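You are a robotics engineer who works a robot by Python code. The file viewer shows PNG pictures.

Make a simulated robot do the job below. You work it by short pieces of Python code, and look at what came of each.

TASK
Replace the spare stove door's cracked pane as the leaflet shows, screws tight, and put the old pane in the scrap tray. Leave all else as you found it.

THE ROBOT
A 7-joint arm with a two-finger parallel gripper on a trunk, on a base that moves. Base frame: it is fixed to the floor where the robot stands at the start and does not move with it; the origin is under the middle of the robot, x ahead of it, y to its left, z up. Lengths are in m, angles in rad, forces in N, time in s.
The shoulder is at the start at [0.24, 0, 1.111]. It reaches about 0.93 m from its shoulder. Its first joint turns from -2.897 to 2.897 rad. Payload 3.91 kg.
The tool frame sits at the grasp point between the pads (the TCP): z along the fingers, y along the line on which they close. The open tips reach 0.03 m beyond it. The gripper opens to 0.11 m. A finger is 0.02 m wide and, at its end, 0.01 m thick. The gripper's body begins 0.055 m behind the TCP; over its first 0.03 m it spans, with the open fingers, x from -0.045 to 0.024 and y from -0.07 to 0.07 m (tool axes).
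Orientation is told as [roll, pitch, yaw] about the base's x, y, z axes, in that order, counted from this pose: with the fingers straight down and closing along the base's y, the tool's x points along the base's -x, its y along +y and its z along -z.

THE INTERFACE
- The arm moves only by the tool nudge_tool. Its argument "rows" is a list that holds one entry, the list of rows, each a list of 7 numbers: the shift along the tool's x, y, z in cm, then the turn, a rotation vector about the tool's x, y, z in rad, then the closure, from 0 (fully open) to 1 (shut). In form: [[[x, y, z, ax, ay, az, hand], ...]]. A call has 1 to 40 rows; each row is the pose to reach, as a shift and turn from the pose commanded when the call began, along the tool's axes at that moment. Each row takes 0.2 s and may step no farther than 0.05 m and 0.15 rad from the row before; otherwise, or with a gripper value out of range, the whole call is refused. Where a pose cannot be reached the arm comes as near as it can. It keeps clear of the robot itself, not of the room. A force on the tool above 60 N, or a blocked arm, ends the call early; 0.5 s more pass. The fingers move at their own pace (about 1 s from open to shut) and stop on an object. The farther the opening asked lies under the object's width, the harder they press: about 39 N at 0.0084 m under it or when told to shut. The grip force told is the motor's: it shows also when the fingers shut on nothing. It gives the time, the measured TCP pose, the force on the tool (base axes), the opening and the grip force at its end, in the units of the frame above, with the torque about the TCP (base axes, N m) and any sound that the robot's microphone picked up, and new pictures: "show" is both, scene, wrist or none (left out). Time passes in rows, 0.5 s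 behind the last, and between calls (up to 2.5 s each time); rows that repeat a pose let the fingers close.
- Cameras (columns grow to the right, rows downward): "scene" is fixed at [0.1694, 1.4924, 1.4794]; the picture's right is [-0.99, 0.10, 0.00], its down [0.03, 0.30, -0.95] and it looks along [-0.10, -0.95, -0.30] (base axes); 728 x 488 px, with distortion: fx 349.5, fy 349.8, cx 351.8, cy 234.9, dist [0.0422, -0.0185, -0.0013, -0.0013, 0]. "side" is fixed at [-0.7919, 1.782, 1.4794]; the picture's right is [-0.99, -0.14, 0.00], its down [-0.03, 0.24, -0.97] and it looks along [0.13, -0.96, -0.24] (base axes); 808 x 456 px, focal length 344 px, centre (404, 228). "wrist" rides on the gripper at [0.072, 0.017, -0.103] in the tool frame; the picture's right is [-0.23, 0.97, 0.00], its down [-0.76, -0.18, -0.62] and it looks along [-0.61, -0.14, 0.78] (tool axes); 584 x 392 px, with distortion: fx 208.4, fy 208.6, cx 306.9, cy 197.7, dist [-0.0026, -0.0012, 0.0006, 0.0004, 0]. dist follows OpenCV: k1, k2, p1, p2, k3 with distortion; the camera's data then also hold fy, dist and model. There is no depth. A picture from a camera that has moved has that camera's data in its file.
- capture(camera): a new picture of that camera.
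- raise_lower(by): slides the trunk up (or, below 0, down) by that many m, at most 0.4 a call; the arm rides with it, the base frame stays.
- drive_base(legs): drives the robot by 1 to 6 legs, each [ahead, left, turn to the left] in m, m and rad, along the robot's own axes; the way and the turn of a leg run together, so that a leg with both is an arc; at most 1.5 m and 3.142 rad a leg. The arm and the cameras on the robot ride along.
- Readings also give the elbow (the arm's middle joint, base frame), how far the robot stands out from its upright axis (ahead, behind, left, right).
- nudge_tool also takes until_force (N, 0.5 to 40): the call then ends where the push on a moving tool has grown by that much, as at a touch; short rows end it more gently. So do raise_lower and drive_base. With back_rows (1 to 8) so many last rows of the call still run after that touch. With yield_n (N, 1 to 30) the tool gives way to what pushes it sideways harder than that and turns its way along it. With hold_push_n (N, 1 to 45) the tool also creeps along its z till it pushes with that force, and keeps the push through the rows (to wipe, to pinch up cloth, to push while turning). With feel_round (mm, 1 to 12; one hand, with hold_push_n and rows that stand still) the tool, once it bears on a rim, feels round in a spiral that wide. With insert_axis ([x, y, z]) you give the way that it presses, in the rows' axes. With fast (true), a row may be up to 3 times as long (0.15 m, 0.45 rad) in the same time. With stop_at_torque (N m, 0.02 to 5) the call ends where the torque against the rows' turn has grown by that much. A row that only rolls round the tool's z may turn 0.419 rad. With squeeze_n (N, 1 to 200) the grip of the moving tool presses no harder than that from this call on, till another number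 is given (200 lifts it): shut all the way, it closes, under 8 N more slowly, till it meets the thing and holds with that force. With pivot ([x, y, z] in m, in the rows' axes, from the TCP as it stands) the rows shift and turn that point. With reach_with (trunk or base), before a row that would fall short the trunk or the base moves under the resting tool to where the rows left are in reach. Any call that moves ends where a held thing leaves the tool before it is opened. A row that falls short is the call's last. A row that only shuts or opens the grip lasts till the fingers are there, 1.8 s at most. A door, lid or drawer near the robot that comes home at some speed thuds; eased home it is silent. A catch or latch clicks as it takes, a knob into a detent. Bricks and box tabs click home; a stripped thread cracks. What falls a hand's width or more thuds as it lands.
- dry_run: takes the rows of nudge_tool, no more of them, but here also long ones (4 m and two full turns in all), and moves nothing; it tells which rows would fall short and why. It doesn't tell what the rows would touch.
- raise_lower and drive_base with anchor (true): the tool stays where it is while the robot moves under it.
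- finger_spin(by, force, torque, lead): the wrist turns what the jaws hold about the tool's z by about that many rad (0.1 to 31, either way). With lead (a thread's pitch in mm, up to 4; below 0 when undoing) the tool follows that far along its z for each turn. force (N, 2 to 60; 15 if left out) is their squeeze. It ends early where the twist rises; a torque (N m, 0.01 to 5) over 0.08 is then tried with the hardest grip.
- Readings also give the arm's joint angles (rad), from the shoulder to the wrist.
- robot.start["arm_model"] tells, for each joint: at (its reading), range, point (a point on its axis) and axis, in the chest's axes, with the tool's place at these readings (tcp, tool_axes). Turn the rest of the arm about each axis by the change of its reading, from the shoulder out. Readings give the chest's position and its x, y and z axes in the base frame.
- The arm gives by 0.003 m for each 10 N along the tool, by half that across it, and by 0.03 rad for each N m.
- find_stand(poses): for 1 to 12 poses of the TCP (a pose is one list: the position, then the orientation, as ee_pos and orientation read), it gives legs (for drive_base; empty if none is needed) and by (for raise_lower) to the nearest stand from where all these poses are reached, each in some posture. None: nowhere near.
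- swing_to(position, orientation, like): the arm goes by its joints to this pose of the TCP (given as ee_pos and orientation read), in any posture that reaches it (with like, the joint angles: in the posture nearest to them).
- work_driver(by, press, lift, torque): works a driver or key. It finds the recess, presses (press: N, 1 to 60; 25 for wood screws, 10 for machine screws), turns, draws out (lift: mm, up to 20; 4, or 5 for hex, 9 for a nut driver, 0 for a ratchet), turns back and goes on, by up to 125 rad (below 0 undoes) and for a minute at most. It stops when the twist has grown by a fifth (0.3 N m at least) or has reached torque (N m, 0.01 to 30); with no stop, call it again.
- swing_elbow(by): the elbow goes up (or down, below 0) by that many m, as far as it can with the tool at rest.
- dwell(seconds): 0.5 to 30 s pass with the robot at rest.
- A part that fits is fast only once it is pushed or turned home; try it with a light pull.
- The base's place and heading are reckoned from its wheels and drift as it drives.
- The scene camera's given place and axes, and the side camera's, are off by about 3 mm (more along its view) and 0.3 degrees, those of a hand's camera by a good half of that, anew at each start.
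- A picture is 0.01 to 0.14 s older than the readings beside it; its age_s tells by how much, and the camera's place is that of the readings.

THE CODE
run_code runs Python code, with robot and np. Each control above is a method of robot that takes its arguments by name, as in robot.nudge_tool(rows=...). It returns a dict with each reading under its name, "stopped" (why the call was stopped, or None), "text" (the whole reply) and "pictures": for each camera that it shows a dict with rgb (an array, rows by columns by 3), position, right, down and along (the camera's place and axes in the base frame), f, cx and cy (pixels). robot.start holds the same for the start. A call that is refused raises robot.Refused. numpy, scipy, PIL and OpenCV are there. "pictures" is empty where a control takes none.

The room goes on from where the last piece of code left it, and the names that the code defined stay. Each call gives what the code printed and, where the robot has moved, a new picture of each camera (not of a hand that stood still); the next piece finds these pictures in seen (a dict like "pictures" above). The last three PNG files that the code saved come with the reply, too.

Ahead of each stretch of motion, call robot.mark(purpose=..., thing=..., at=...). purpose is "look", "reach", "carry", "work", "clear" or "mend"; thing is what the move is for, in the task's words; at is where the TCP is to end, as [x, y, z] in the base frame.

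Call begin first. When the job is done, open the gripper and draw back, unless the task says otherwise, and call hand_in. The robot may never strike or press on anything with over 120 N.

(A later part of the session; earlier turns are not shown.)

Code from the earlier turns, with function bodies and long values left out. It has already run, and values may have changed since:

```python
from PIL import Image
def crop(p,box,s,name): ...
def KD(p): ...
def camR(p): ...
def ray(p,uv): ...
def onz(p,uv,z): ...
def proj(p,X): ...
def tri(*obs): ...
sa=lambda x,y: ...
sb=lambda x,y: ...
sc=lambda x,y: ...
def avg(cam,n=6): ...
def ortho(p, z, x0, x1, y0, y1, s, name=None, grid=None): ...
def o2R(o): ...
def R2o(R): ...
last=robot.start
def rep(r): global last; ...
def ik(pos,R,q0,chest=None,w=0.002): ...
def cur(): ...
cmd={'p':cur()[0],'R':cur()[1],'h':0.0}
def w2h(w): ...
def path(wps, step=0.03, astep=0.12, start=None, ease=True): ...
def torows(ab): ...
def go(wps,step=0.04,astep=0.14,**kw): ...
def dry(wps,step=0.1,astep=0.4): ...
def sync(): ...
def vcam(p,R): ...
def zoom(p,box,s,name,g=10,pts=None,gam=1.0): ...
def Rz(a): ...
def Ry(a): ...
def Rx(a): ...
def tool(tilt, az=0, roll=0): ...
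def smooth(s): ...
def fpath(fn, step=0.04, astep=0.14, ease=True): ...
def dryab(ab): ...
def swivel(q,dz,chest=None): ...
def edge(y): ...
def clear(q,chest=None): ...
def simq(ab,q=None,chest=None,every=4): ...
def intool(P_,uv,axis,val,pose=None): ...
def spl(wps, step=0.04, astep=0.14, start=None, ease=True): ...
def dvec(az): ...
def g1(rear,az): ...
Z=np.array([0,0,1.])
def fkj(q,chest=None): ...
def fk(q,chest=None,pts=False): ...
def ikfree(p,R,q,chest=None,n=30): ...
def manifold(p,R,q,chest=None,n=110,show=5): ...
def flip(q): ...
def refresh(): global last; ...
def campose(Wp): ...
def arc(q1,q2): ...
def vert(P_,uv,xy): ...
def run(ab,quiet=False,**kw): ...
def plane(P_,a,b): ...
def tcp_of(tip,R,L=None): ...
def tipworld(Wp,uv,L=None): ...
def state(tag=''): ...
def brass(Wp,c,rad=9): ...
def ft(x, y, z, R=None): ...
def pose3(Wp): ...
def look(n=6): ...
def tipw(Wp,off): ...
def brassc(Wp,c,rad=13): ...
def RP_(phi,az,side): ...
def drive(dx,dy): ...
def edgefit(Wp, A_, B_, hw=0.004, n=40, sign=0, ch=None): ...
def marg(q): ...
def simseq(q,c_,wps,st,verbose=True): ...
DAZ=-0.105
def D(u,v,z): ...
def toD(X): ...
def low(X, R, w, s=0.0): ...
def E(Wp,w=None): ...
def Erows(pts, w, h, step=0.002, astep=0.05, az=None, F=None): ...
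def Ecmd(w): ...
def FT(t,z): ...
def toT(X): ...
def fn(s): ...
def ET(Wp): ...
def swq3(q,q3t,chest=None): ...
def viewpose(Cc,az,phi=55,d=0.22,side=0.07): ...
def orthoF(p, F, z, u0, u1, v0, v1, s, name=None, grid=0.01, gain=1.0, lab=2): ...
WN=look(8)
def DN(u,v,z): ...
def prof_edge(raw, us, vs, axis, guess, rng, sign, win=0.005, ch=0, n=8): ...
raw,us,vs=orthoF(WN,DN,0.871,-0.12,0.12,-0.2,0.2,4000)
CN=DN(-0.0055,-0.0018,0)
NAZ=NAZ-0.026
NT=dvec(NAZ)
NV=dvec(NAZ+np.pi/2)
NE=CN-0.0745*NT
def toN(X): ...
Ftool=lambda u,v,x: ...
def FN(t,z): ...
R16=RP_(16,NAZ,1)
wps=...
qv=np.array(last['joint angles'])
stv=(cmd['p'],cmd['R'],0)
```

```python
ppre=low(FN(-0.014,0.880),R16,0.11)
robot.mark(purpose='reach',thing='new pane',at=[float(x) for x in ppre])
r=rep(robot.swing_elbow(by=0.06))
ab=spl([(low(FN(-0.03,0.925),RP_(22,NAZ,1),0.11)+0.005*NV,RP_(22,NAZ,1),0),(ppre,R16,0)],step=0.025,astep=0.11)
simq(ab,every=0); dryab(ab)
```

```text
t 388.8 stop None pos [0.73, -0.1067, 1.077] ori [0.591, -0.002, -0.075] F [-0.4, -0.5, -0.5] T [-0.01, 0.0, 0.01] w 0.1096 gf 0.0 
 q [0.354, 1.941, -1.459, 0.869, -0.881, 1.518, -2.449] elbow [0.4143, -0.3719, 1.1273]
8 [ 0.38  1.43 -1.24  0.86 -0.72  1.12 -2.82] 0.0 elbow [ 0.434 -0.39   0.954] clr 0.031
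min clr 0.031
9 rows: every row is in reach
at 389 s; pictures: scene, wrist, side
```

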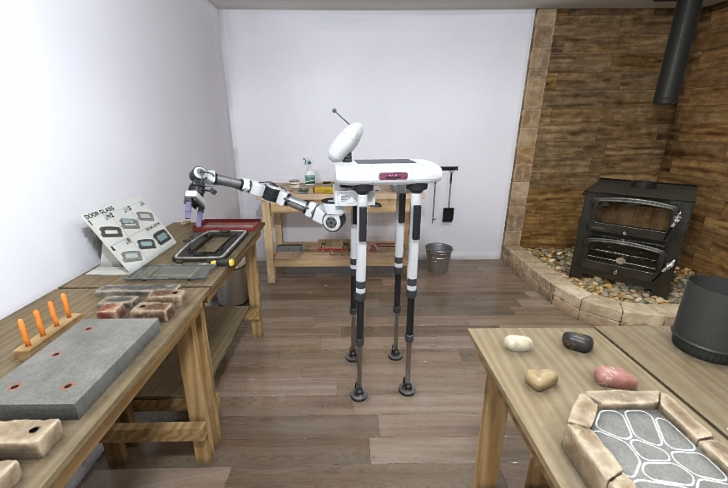

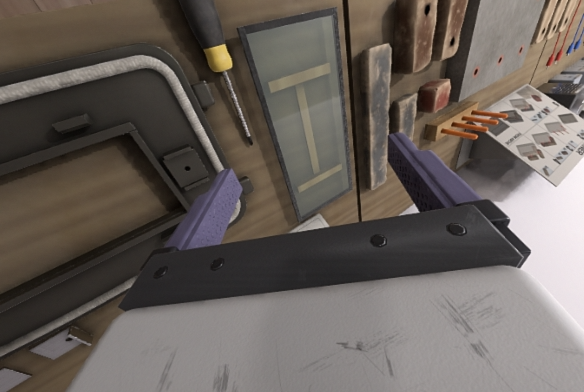

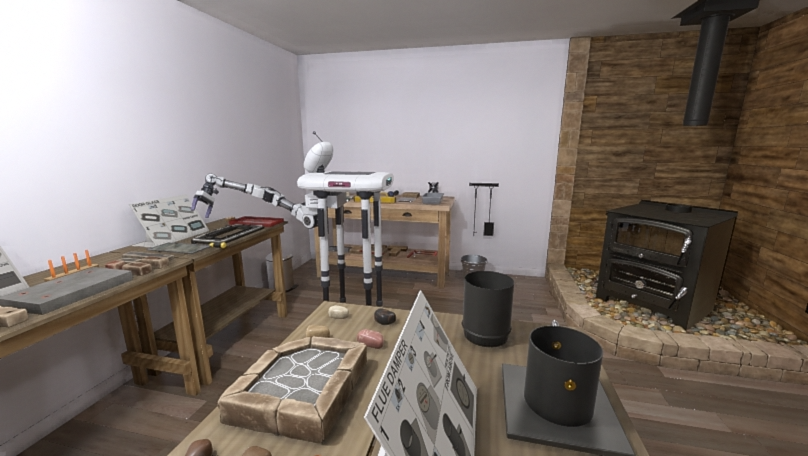

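```python
r=run(ab)
WN2=look(8)
def EN(Wp,w=None): return toN(Wp['tcp']+Wp['R']@np.array([0,-(w or last['grip_width'])/2,0.03]))
print(EN(WN2))
pts=np.array([FN(t,z)+v*NV for t,z in((0,0.871),(0,0.866),(0.149,0.871)) for v in (-0.1595,-0.08,0,0.04,0.08)])
m=zoom(WN2,(120,0,400,260),4,'a.png',20,pts,0.8)
```

```text
t 390.9 stop None pos [0.7949, -0.0792, 0.9396] ori [1.287, -0.005, -0.103] F [-0.7, 0.3, 0.6] T [0.01, 0.02, 0.02] w 0.1096 gf 0.0 
 q [0.375, 1.421, -1.222, 0.859, -0.744, 1.134, -2.824] elbow [0.4332, -0.387, 0.9505]
  | joints allow a turn about the tool's z of: [6.283, -0.175]
  cmd [ 0.795  -0.0795  0.9411] err mm [-0.1  0.3 -1.5] rot [-0.005 -0.004  0.003]
  tcp [ 0.7943 -0.0795  0.939 ] off mm [-0.7 -0.  -2.1]
[-0.0143  0.0004  0.878 ]
at 391 s; pictures: scene, wrist, side, a.png
```

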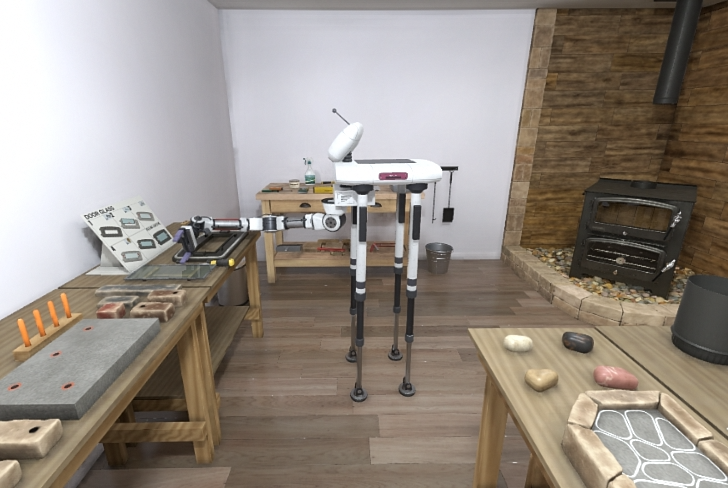

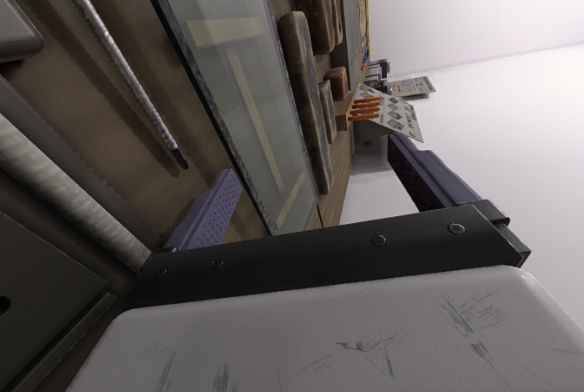

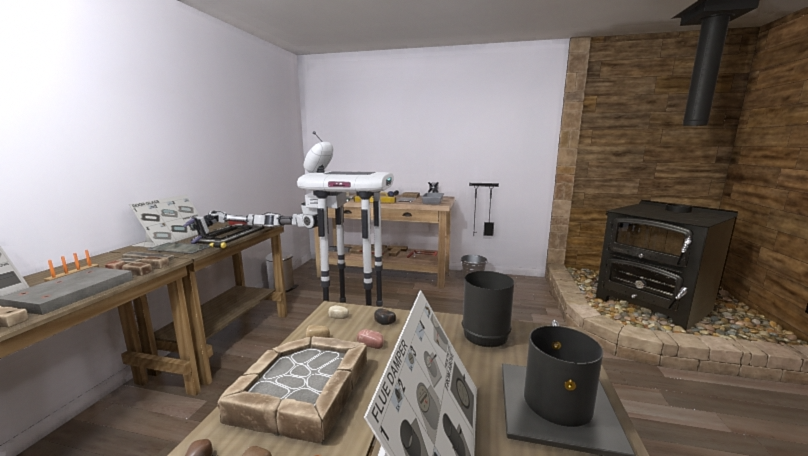

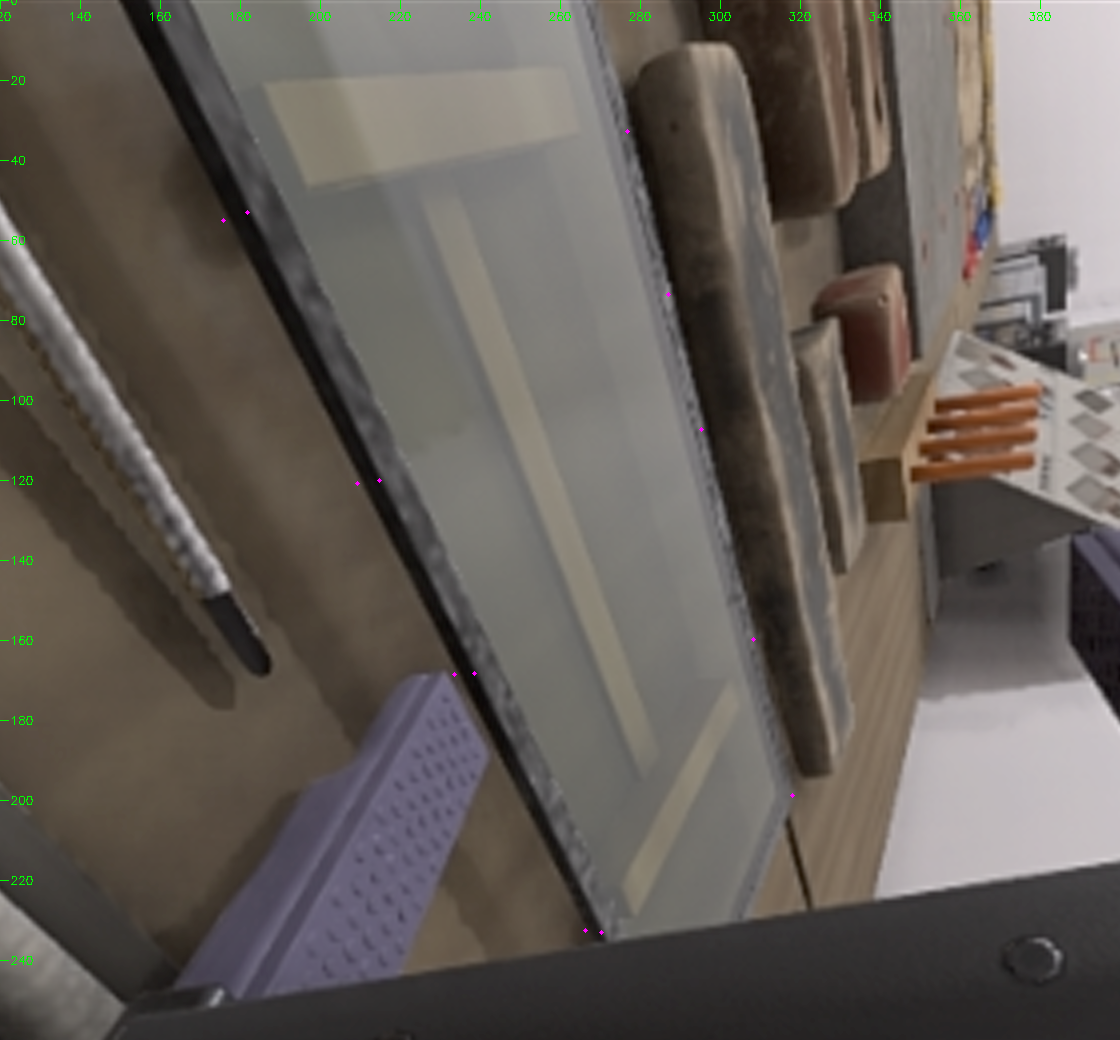

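```python
sag=0.002
pts=[(-0.014,0.880,16),(-0.005,0.866+sag,19),(0.002,0.864+sag,17.5),(0.010,0.863+sag,15)]
ab=Erows(pts,0.11,0.0,0.003,0.03,NAZ,FN)
robot.mark(purpose='reach',thing='new pane',at=[float(x) for x in low(FN(0.022,0.864),RP_(12,NAZ,1),0.11)])
r=run(ab,until_force=4)
WN3=look(8); print(EN(WN3))
pts=np.array([FN(t,z)+v*NV for t,z in((0,0.871),(0,0.866),(0.149,0.871)) for v in (-0.1595,-0.08,0,0.04,0.08)])
m=zoom(WN3,(120,0,400,260),4,'a.png',20,pts,0.8)
```

```text
t 393.6 stop None pos [0.7975, -0.0565, 0.9239] ori [1.308, -0.001, -0.1] F [-0.1, 1.0, -1.1] T [0.02, -0.02, 0.0] w 0.1096 gf 0.2 
 q [0.326, 1.395, -1.213, 0.82, -0.744, 1.114, -2.852] elbow [0.4399, -0.3727, 0.9399]
  | joints allow a turn about the tool's z of: [6.283, -0.175]
  cmd [ 0.7974 -0.0567  0.9259] err mm [ 0.1  0.2 -2. ] rot [-0.001 -0.001  0.006]
  tcp [ 0.7974 -0.0565  0.9237] off mm [-0.1  0.1 -2.2]
[0.01   0.0001 0.863 ]
at 394 s; pictures: scene, wrist, side, a.png
```

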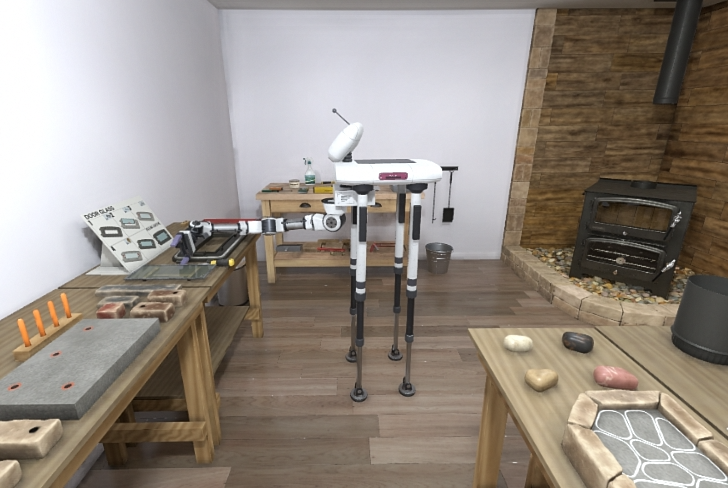

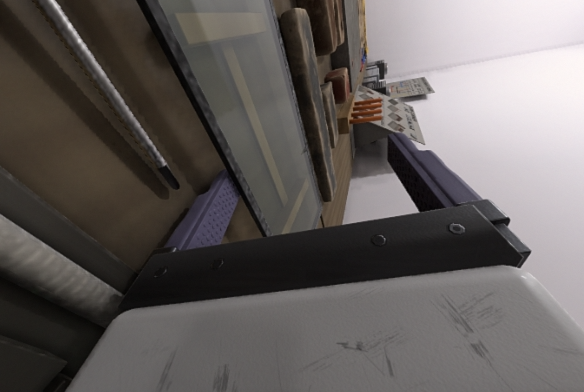

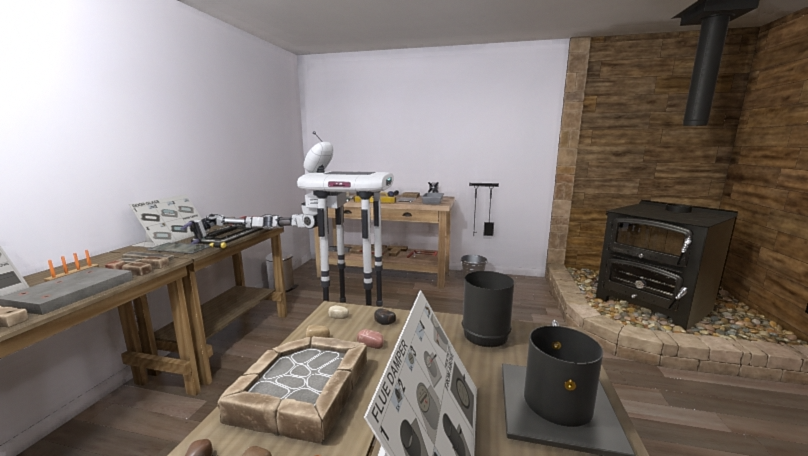

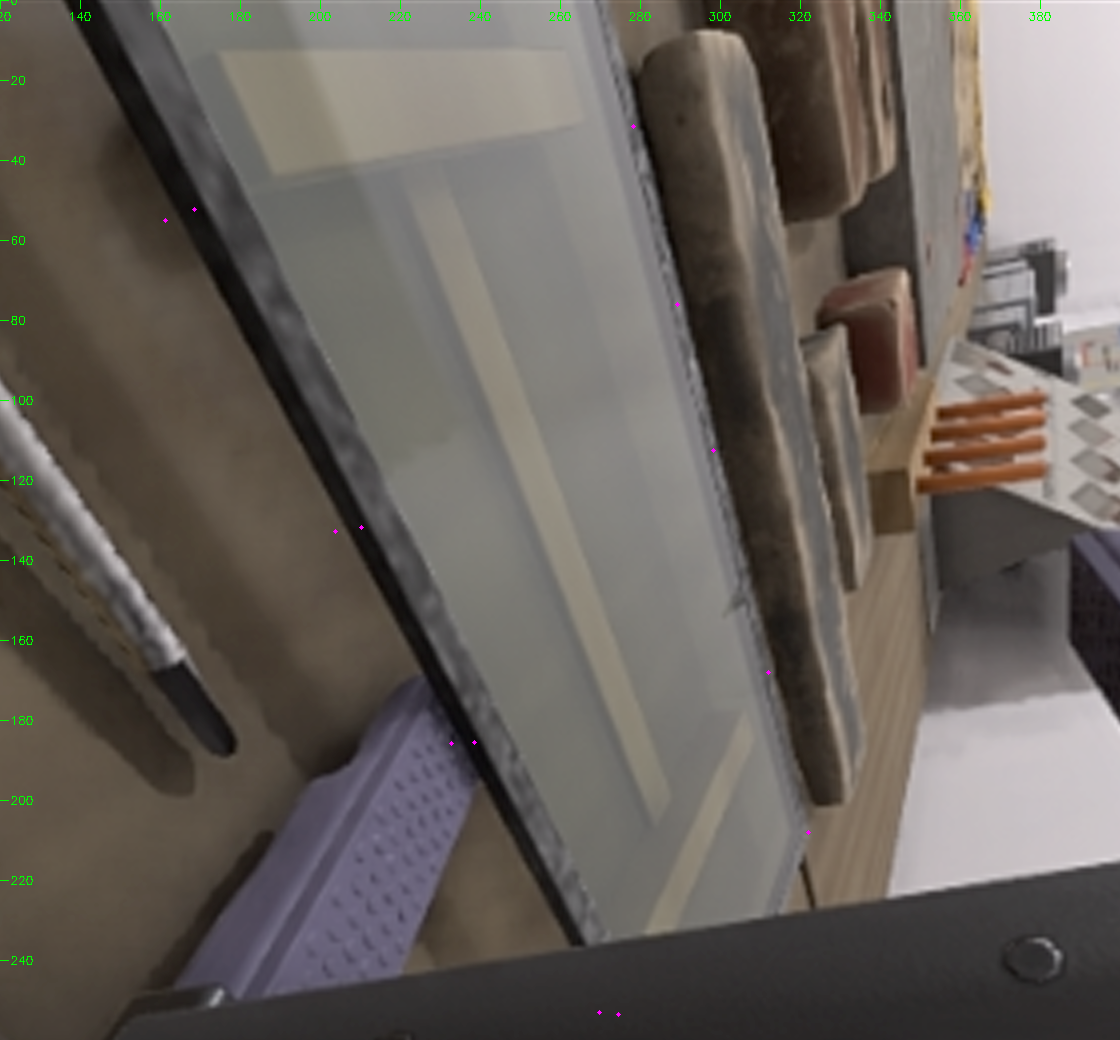

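```python
Fside=lambda z,v,t: FN(t,z)+v*NV
res=[]
for Wp in (WN2,WN3):
    raw,us,vs=orthoF(Wp,Fside,0.0,0.855,0.89,-0.06,0.1,8000)
    k,s=prof_edge(raw,us,vs,0,lambda v:0.868,(0.025,0.085),-1,0.003)
    k2,s2=prof_edge(raw,us,vs,0,lambda v:0.874,(0.025,0.085),1,0.0025)
    print(k,s,k2,s2,toN(Wp['position']))
    res.append((toN(Wp['position']),np.polyval(k,0.05),np.polyval(k2,0.05)))
raw,us,vs=orthoF(WN,lambda t,v,z:FN(t,z)+v*NV,0.866,-0.02,0.02,-0.2,0.2,4000)
k,s=prof_edge(raw,us,vs,0,lambda v:0.0,(-0.13,0.13),-1,0.004); print(k,s)
c0=toN(WN['position']); 
for c1,zb,zt in res:
    A=np.array([[np.polyval(k,0.05)-c0[0],c1[0]],[0.866-c0[2],c1[2]-zb]]); b=np.array([c1[0]-c0[0],c1[2]-c0[2]]); s=np.linalg.solve(A,b)
    print('bottom edge t,z',c0[0]+s[0]*A[0,0],c0[2]+s[0]*A[1,0],'thick',zt-zb)
for Wp in (WN2,WN3):
    raw,us,vs=orthoF(Wp,Fside,0.149,0.85,0.89,-0.1,0.1,6000,'b.png',gain=1.5,grid=0.005)
```

```text
[0.0006 0.8671] 1.653836587216291e-05 [-0.0004  0.872 ] 2.7701572273729643e-05 [-0.1222  0.0725  0.9838]
[0.0021 0.8681] 1.4417936720790664e-05 [0.0045 0.8726] 3.4977306224598305e-05 [-0.1     0.0716  0.967 ]
[0.0012 0.0004] 7.723700796797126e-05
bottom edge t,z 3.9812383620094205e-05 0.8670737160755473 thick 0.004843734445136194
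bottom edge t,z -0.0005390048807216857 0.868726907220849 thick 0.004629769149893104
at 394 s; pictures: b.png
```

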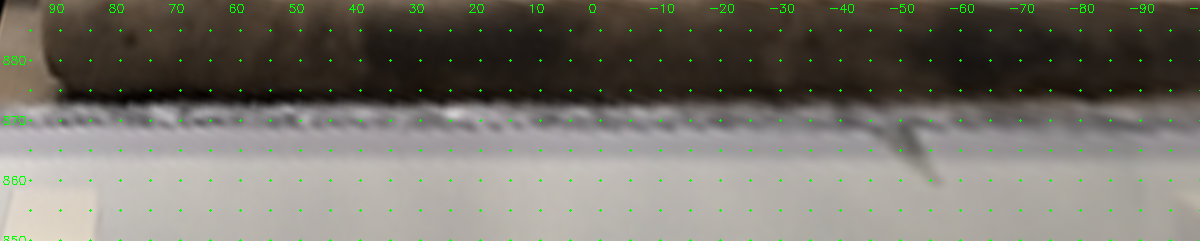

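```python
pts=[(0.010,0.863+sag,15),(0.017,0.8625+sag,13),(0.0245,0.8622+sag,11.5)]
ab=Erows(pts,0.11,0.0,0.003,0.03,NAZ,FN)
r=run(ab,until_force=4)
WN4=look(8); print(EN(WN4))
pts=np.array([FN(t,z)+v*NV for t,z in((0,0.872),(0,0.867),(0.149,0.872)) for v in (-0.1595,-0.08,0,0.04,0.08)])
m=zoom(WN4,(100,0,380,260),4,'a.png',20,pts,0.8)
```

```text
t 395.2 stop None pos [0.7982, -0.0454, 0.9211] ori [1.361, 0.001, -0.102] F [0.7, -1.0, -0.6] T [-0.02, -0.03, 0.02] w 0.1095 gf 0.1 
 q [0.305, 1.365, -1.183, 0.812, -0.726, 1.094, -2.883] elbow [0.4359, -0.3618, 0.9307]
  | joints allow a turn about the tool's z of: [6.283, -0.175]
  cmd [ 0.7986 -0.0459  0.9241] err mm [-0.4  0.5 -3. ] rot [-0.009  0.002  0.004]
  tcp [ 0.7978 -0.0456  0.9211] off mm [-0.8  0.3 -3. ]
[0.0242 0.0008 0.8613]
at 395 s; pictures: scene, wrist, side, a.png
```

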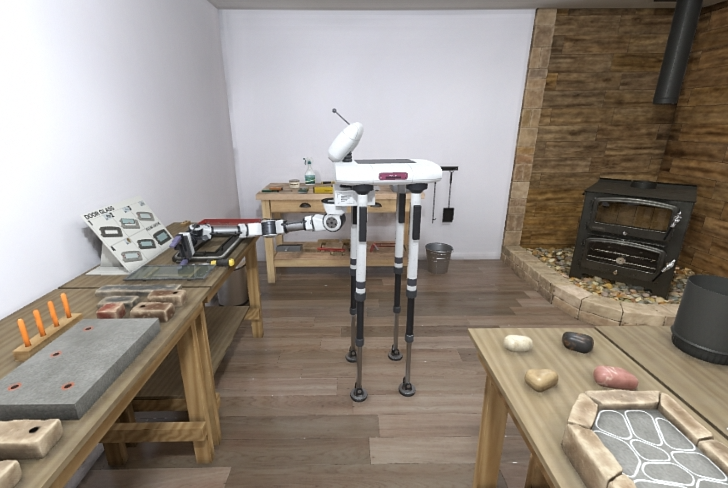

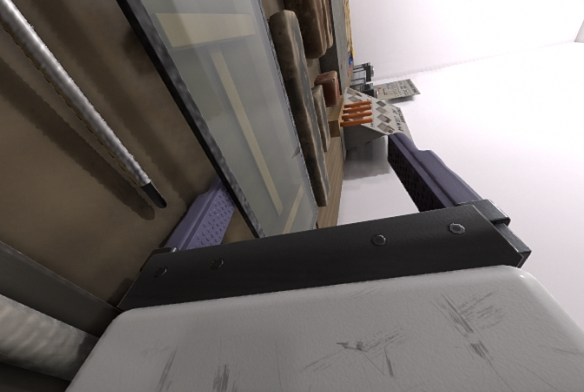

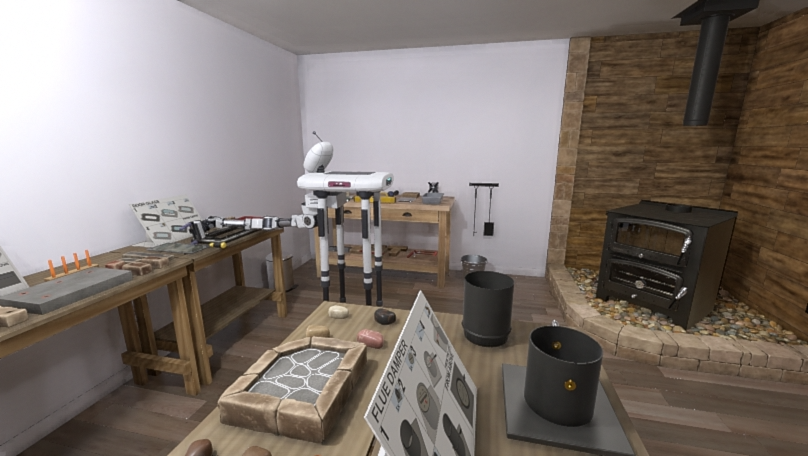

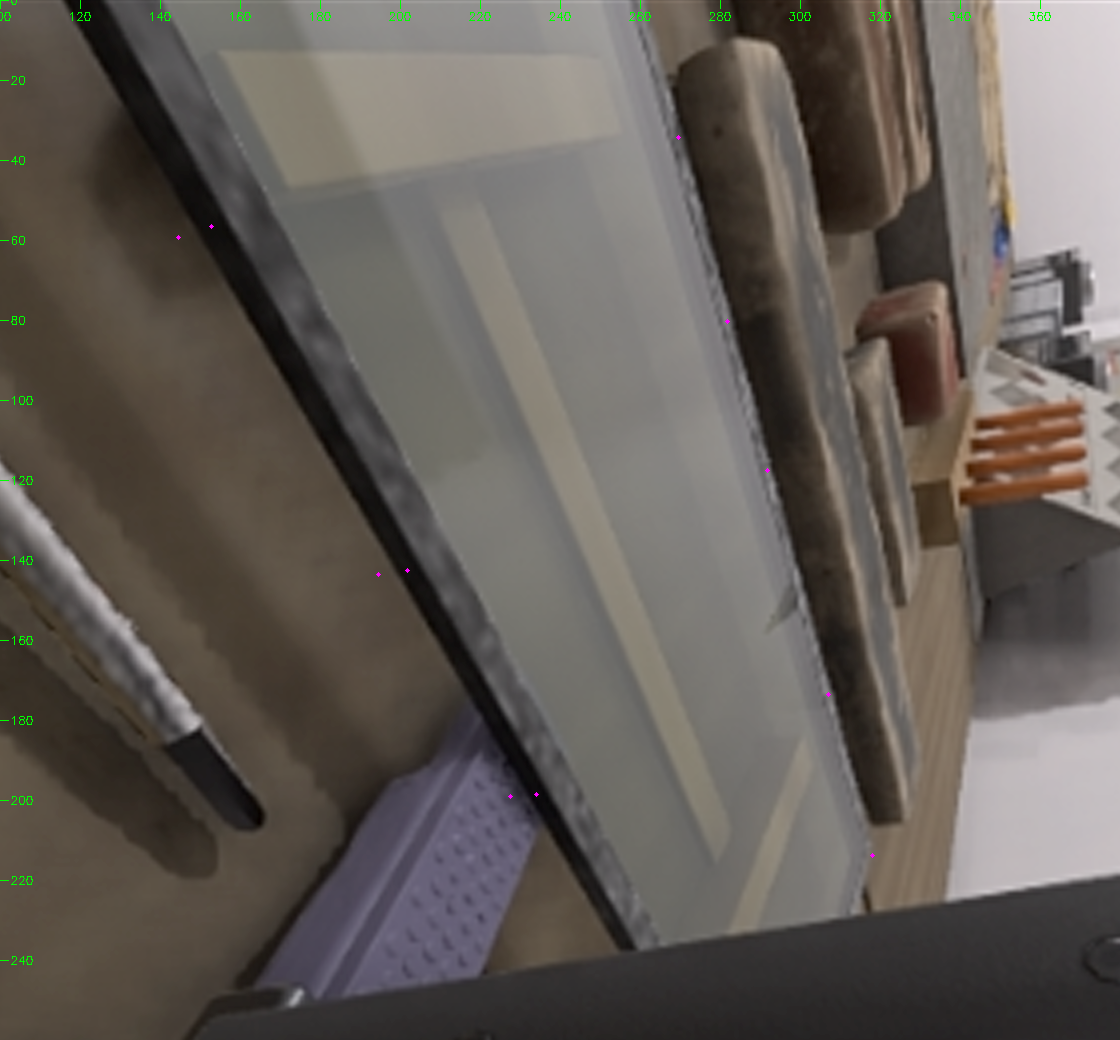

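```python
FNv=lambda t,v,z:FN(t,z)+v*NV
ims=[]
for Wp in (WN,WN2,WN3,WN4):
    orthoF(Wp,FNv,0.868,-0.045,0.05,-0.11,0.11,4000,'t.png',gain=1.5); ims.append(np.array(Image.open('t.png')))
Image.fromarray(np.vstack([np.hstack(ims[:2]),np.hstack(ims[2:])])).save('a.png')
import os; os.remove('t.png')
```

```text
at 395 s; pictures: a.png
```

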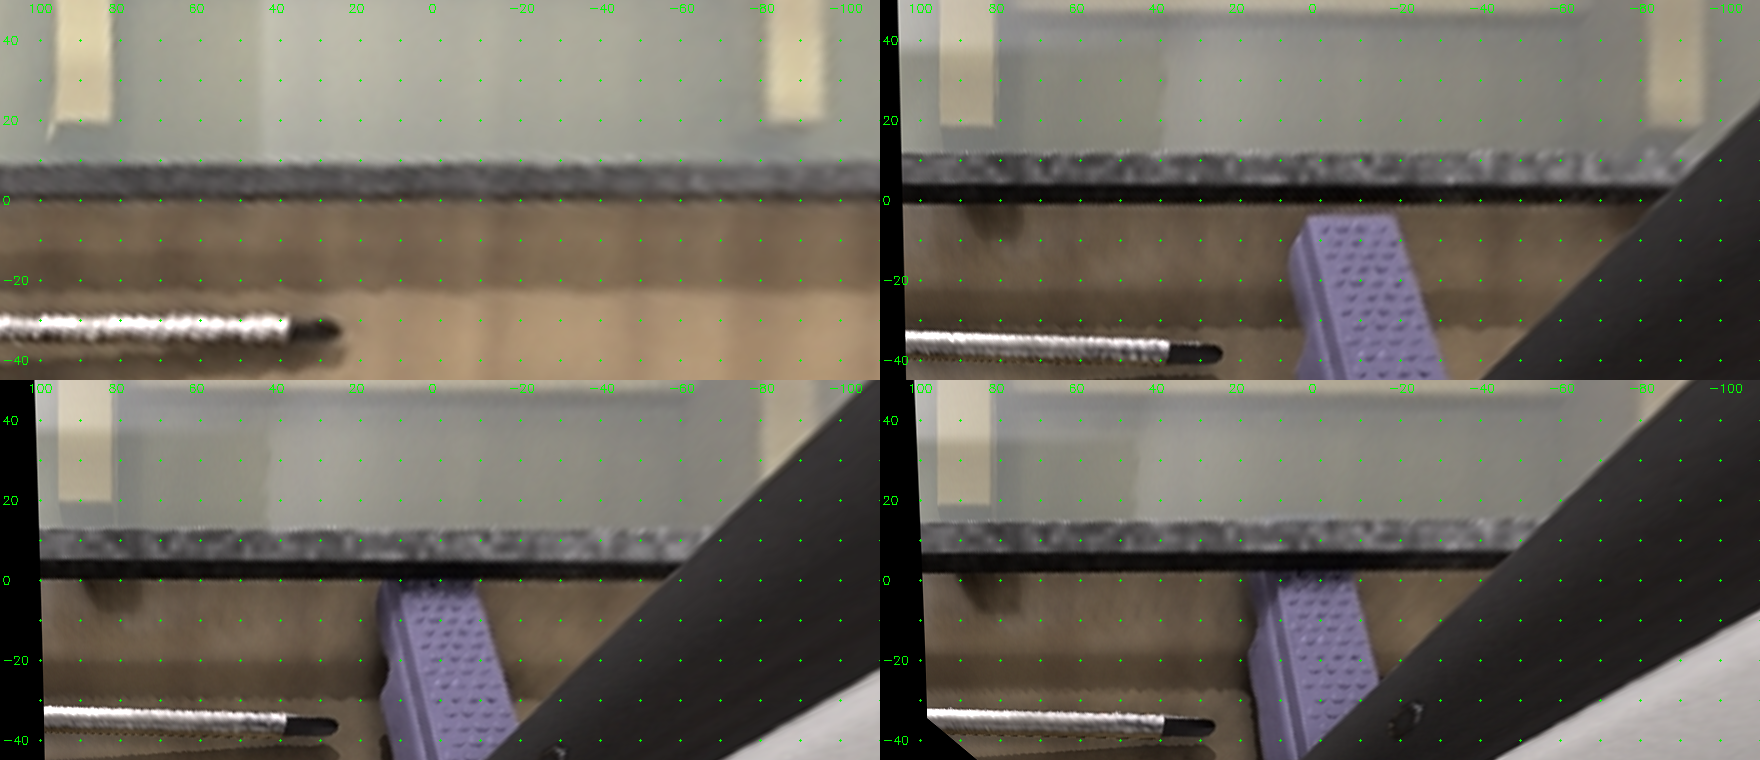

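```python
bite=0.0215
ab=[]
N=12
for i in range(1,N+1):
    s=i/N; w=0.11+(0.016-0.11)*s; th=np.radians(17.5*s); ph=11.5+(19-11.5)*s
    R=RP_(ph,NAZ,1); X=FN(0.129-0.126*np.cos(th),0.866+0.003+0.126*np.sin(th))
    ab.append((low(X,R,w,bite),R,w2h(w)))
th=np.radians(19.5); X=FN(0.129-0.126*np.cos(th),0.866+0.003+0.126*np.sin(th))
pg=low(X,R,0.005,bite); ab+= [(pg,R,1.0),(pg,R,1.0),(pg,R,1.0)]
print(np.array([toN(a[0]) for a in ab]).round(4), toN(cmd['p']))
print('rail',np.array([toN(a[0]+a[1]@np.array([0,-0.055,-0.055])) for a in ab])[[0,5,11,12]].round(4))
robot.mark(purpose='reach',thing='new pane',at=[float(x) for x in pg])
r=run(ab,squeeze_n=200)
WN5=look(8); print(EN(WN5))
m=zoom(WN5,(160,0,440,260),4,'a.png',20,None,0.8)
```

```text
[[ 0.0055 -0.      0.9239]
 [ 0.0053  0.      0.9233]
 [ 0.0051  0.      0.9227]
 [ 0.0049 -0.      0.922 ]
 [ 0.0047 -0.      0.9214]
 [ 0.0046 -0.      0.9208]
 [ 0.0044 -0.      0.9202]
 [ 0.0042 -0.      0.9196]
 [ 0.004  -0.      0.919 ]
 [ 0.0038 -0.      0.9184]
 [ 0.0036 -0.      0.9178]
 [ 0.0034 -0.      0.9172]
 [ 0.003  -0.      0.9162]
 [ 0.003  -0.      0.9162]
 [ 0.003  -0.      0.9162]] [ 0.0061 -0.      0.9241]
rail [[-0.0599  0.      0.8817]
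 [-0.063  -0.      0.8822]
 [-0.0665 -0.      0.8831]
 [-0.0669 -0.      0.8821]]
t 399.0 stop None pos [0.7979, -0.0477, 0.9129] ori [1.23, 0.002, -0.103] F [0.9, 1.1, -0.5] T [-0.27, 0.0, -0.01] w 0.0047 gf 39.2 
 q [0.307, 1.419, -1.248, 0.81, -0.785, 1.114, -2.817] elbow [0.4375, -0.3622, 0.9505]
  | mean force: [0.5, 1.46, 0.06]
  | joints allow a turn about the tool's z of: [6.283, -0.175]
  cmd [ 0.7982 -0.049   0.9162] err mm [-0.3  1.3 -3.3] rot [-0.009  0.003  0.003]
  tcp [ 0.7982 -0.0482  0.9133] off mm [-0.1  0.8 -2.9]
[0.0313 0.0003 0.9011]
at 399 s; pictures: scene, wrist, side, a.png
```

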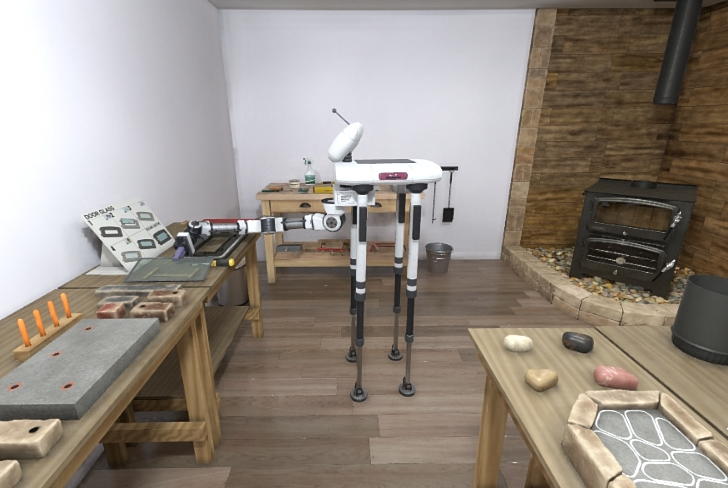

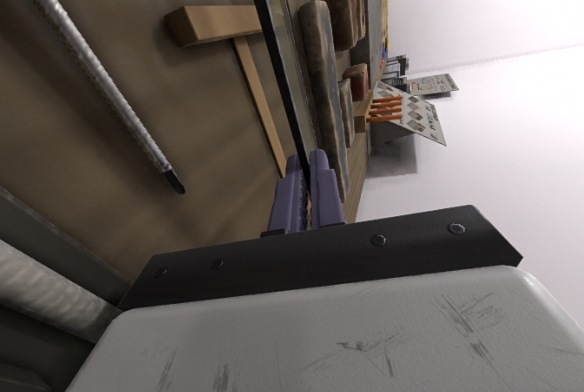

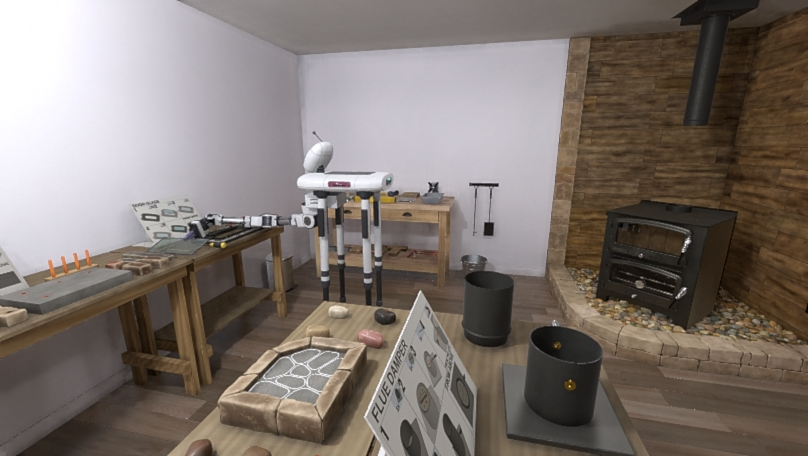

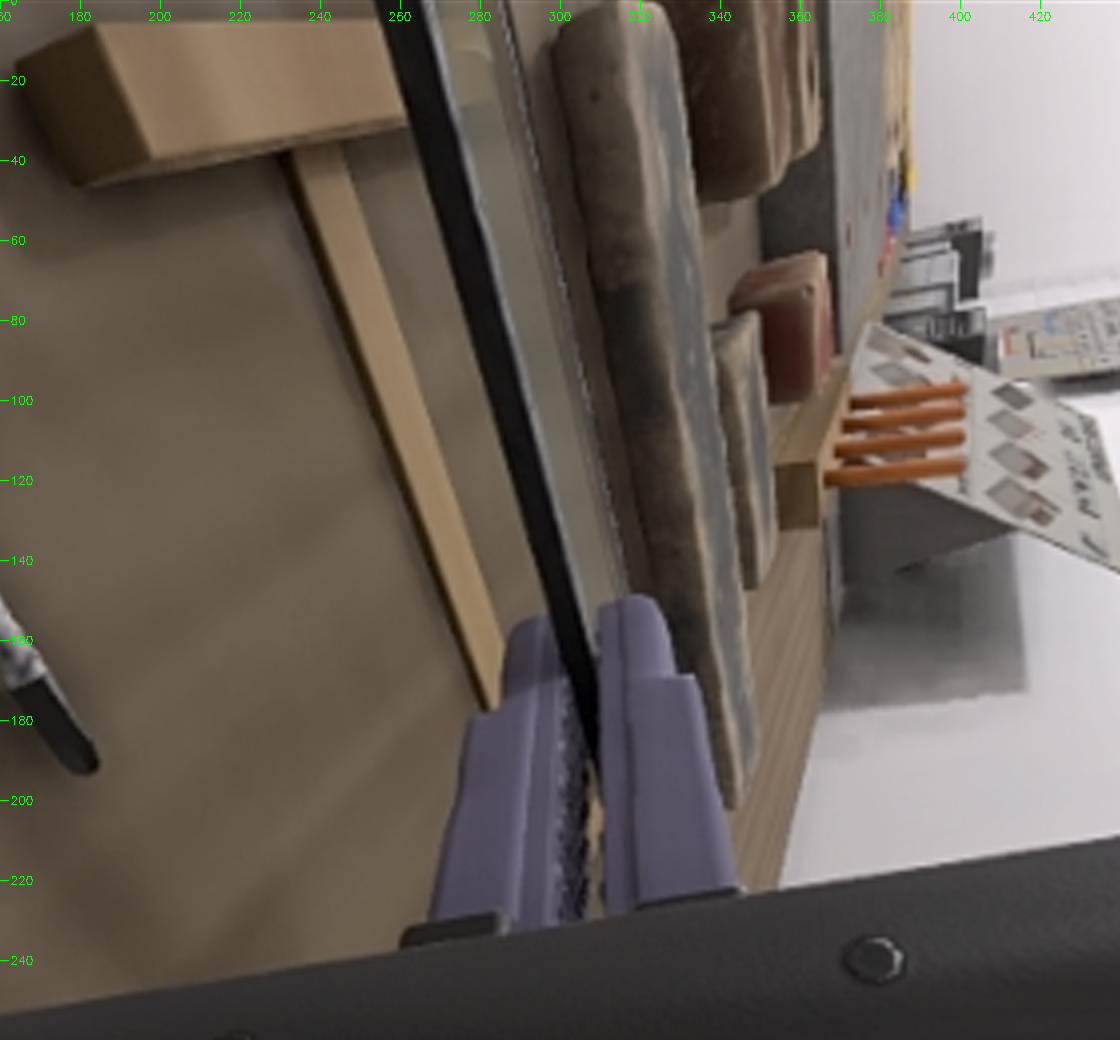

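```python
R23=RP_(23,NAZ,1)
pl=cmd['p']+0.06*Z+0.02*NV-0.01*NT
ab=spl([(cmd['p']+0.025*Z+0.002*NV,RP_(21,NAZ,1),1),(pl,R23,1)],step=0.011)
robot.mark(purpose='carry',thing='new pane',at=[float(x) for x in D(-0.066,0,0.93)])
r=run(ab)
WN6=look(8)
m=zoom(WN6,(160,0,440,260),4,'a.png',20,None,0.8)
```

```text
t 401.0 stop None pos [0.7759, -0.0575, 0.9739] ori [1.171, 0.002, -0.104] F [-0.1, 0.5, -5.6] T [-0.5, 0.07, 0.01] w 0.0047 gf 39.9 
 q [0.394, 1.532, -1.297, 0.965, -0.775, 1.098, -2.662] elbow [0.4343, -0.3945, 0.9883]
  | joints allow a turn about the tool's z of: [6.283, -0.349]
  cmd [ 0.7773 -0.0568  0.9762] err mm [-1.4 -0.7 -2.3] rot [0.002 0.002 0.002]
  tcp [ 0.7763 -0.0574  0.9742] off mm [-1.  -0.6 -2. ]
at 401 s; pictures: scene, wrist, side, a.png
```

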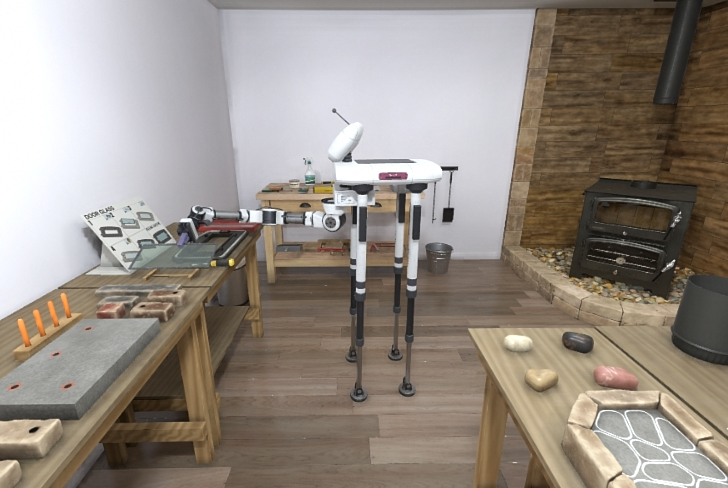

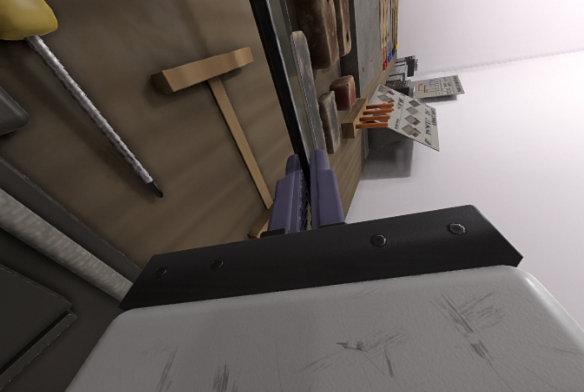

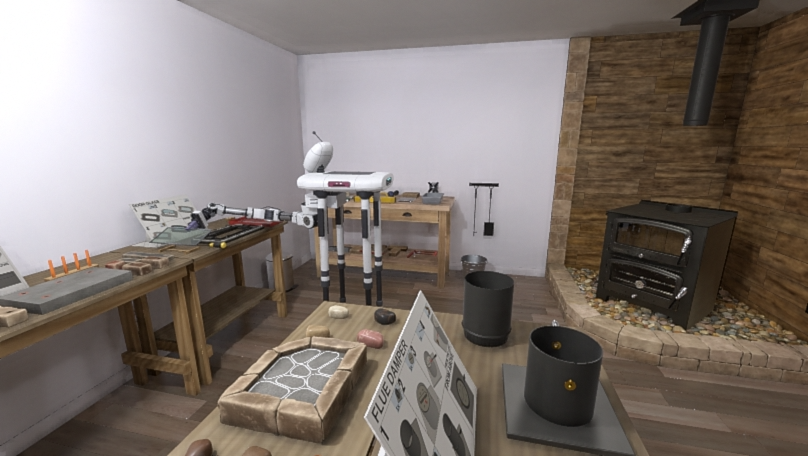

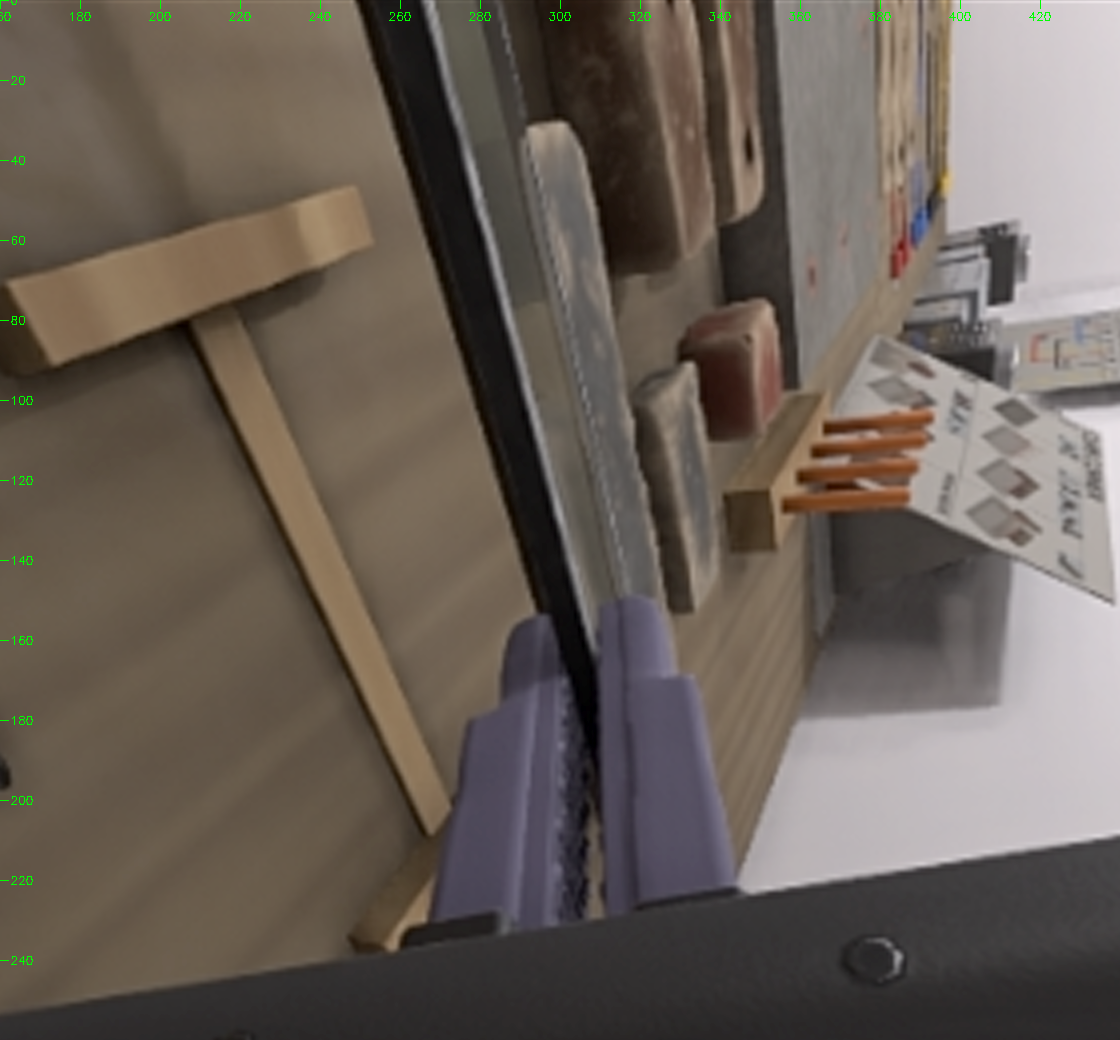

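```python
S=avg('scene',10); Sd=avg('side',10)
def panepts(Wp,b=0.0215,off=0.0): return np.array([Wp['tcp']+Wp['R']@np.array([x+off,0.0025,z]) for x in(-0.1595,0.1595) for z in (0.03-b,0.179-b)]+[Wp['tcp']+Wp['R']@np.array([x,0.012,z]) for x in(-0.01,0.01) for z in (0.03,-0.04)])
m=zoom(S,(115,215,235,290),12,'a.png',10,panepts(WN6),0.8)
m=zoom(Sd,(130,195,250,265),12,'b.png',10,panepts(WN6),0.8)
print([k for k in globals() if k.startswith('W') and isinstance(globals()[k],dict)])
```

```text
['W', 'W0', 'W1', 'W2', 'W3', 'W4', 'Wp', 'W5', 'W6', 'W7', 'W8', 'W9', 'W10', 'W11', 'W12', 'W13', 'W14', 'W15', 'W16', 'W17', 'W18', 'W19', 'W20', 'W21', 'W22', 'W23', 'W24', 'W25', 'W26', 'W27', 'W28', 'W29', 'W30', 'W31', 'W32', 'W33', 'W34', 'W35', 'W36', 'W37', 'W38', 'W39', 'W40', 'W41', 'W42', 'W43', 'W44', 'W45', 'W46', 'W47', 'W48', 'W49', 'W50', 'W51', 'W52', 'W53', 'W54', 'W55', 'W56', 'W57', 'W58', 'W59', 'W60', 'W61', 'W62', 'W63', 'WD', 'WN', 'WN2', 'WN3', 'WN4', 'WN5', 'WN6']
at 401 s; pictures: a.png, b.png
```

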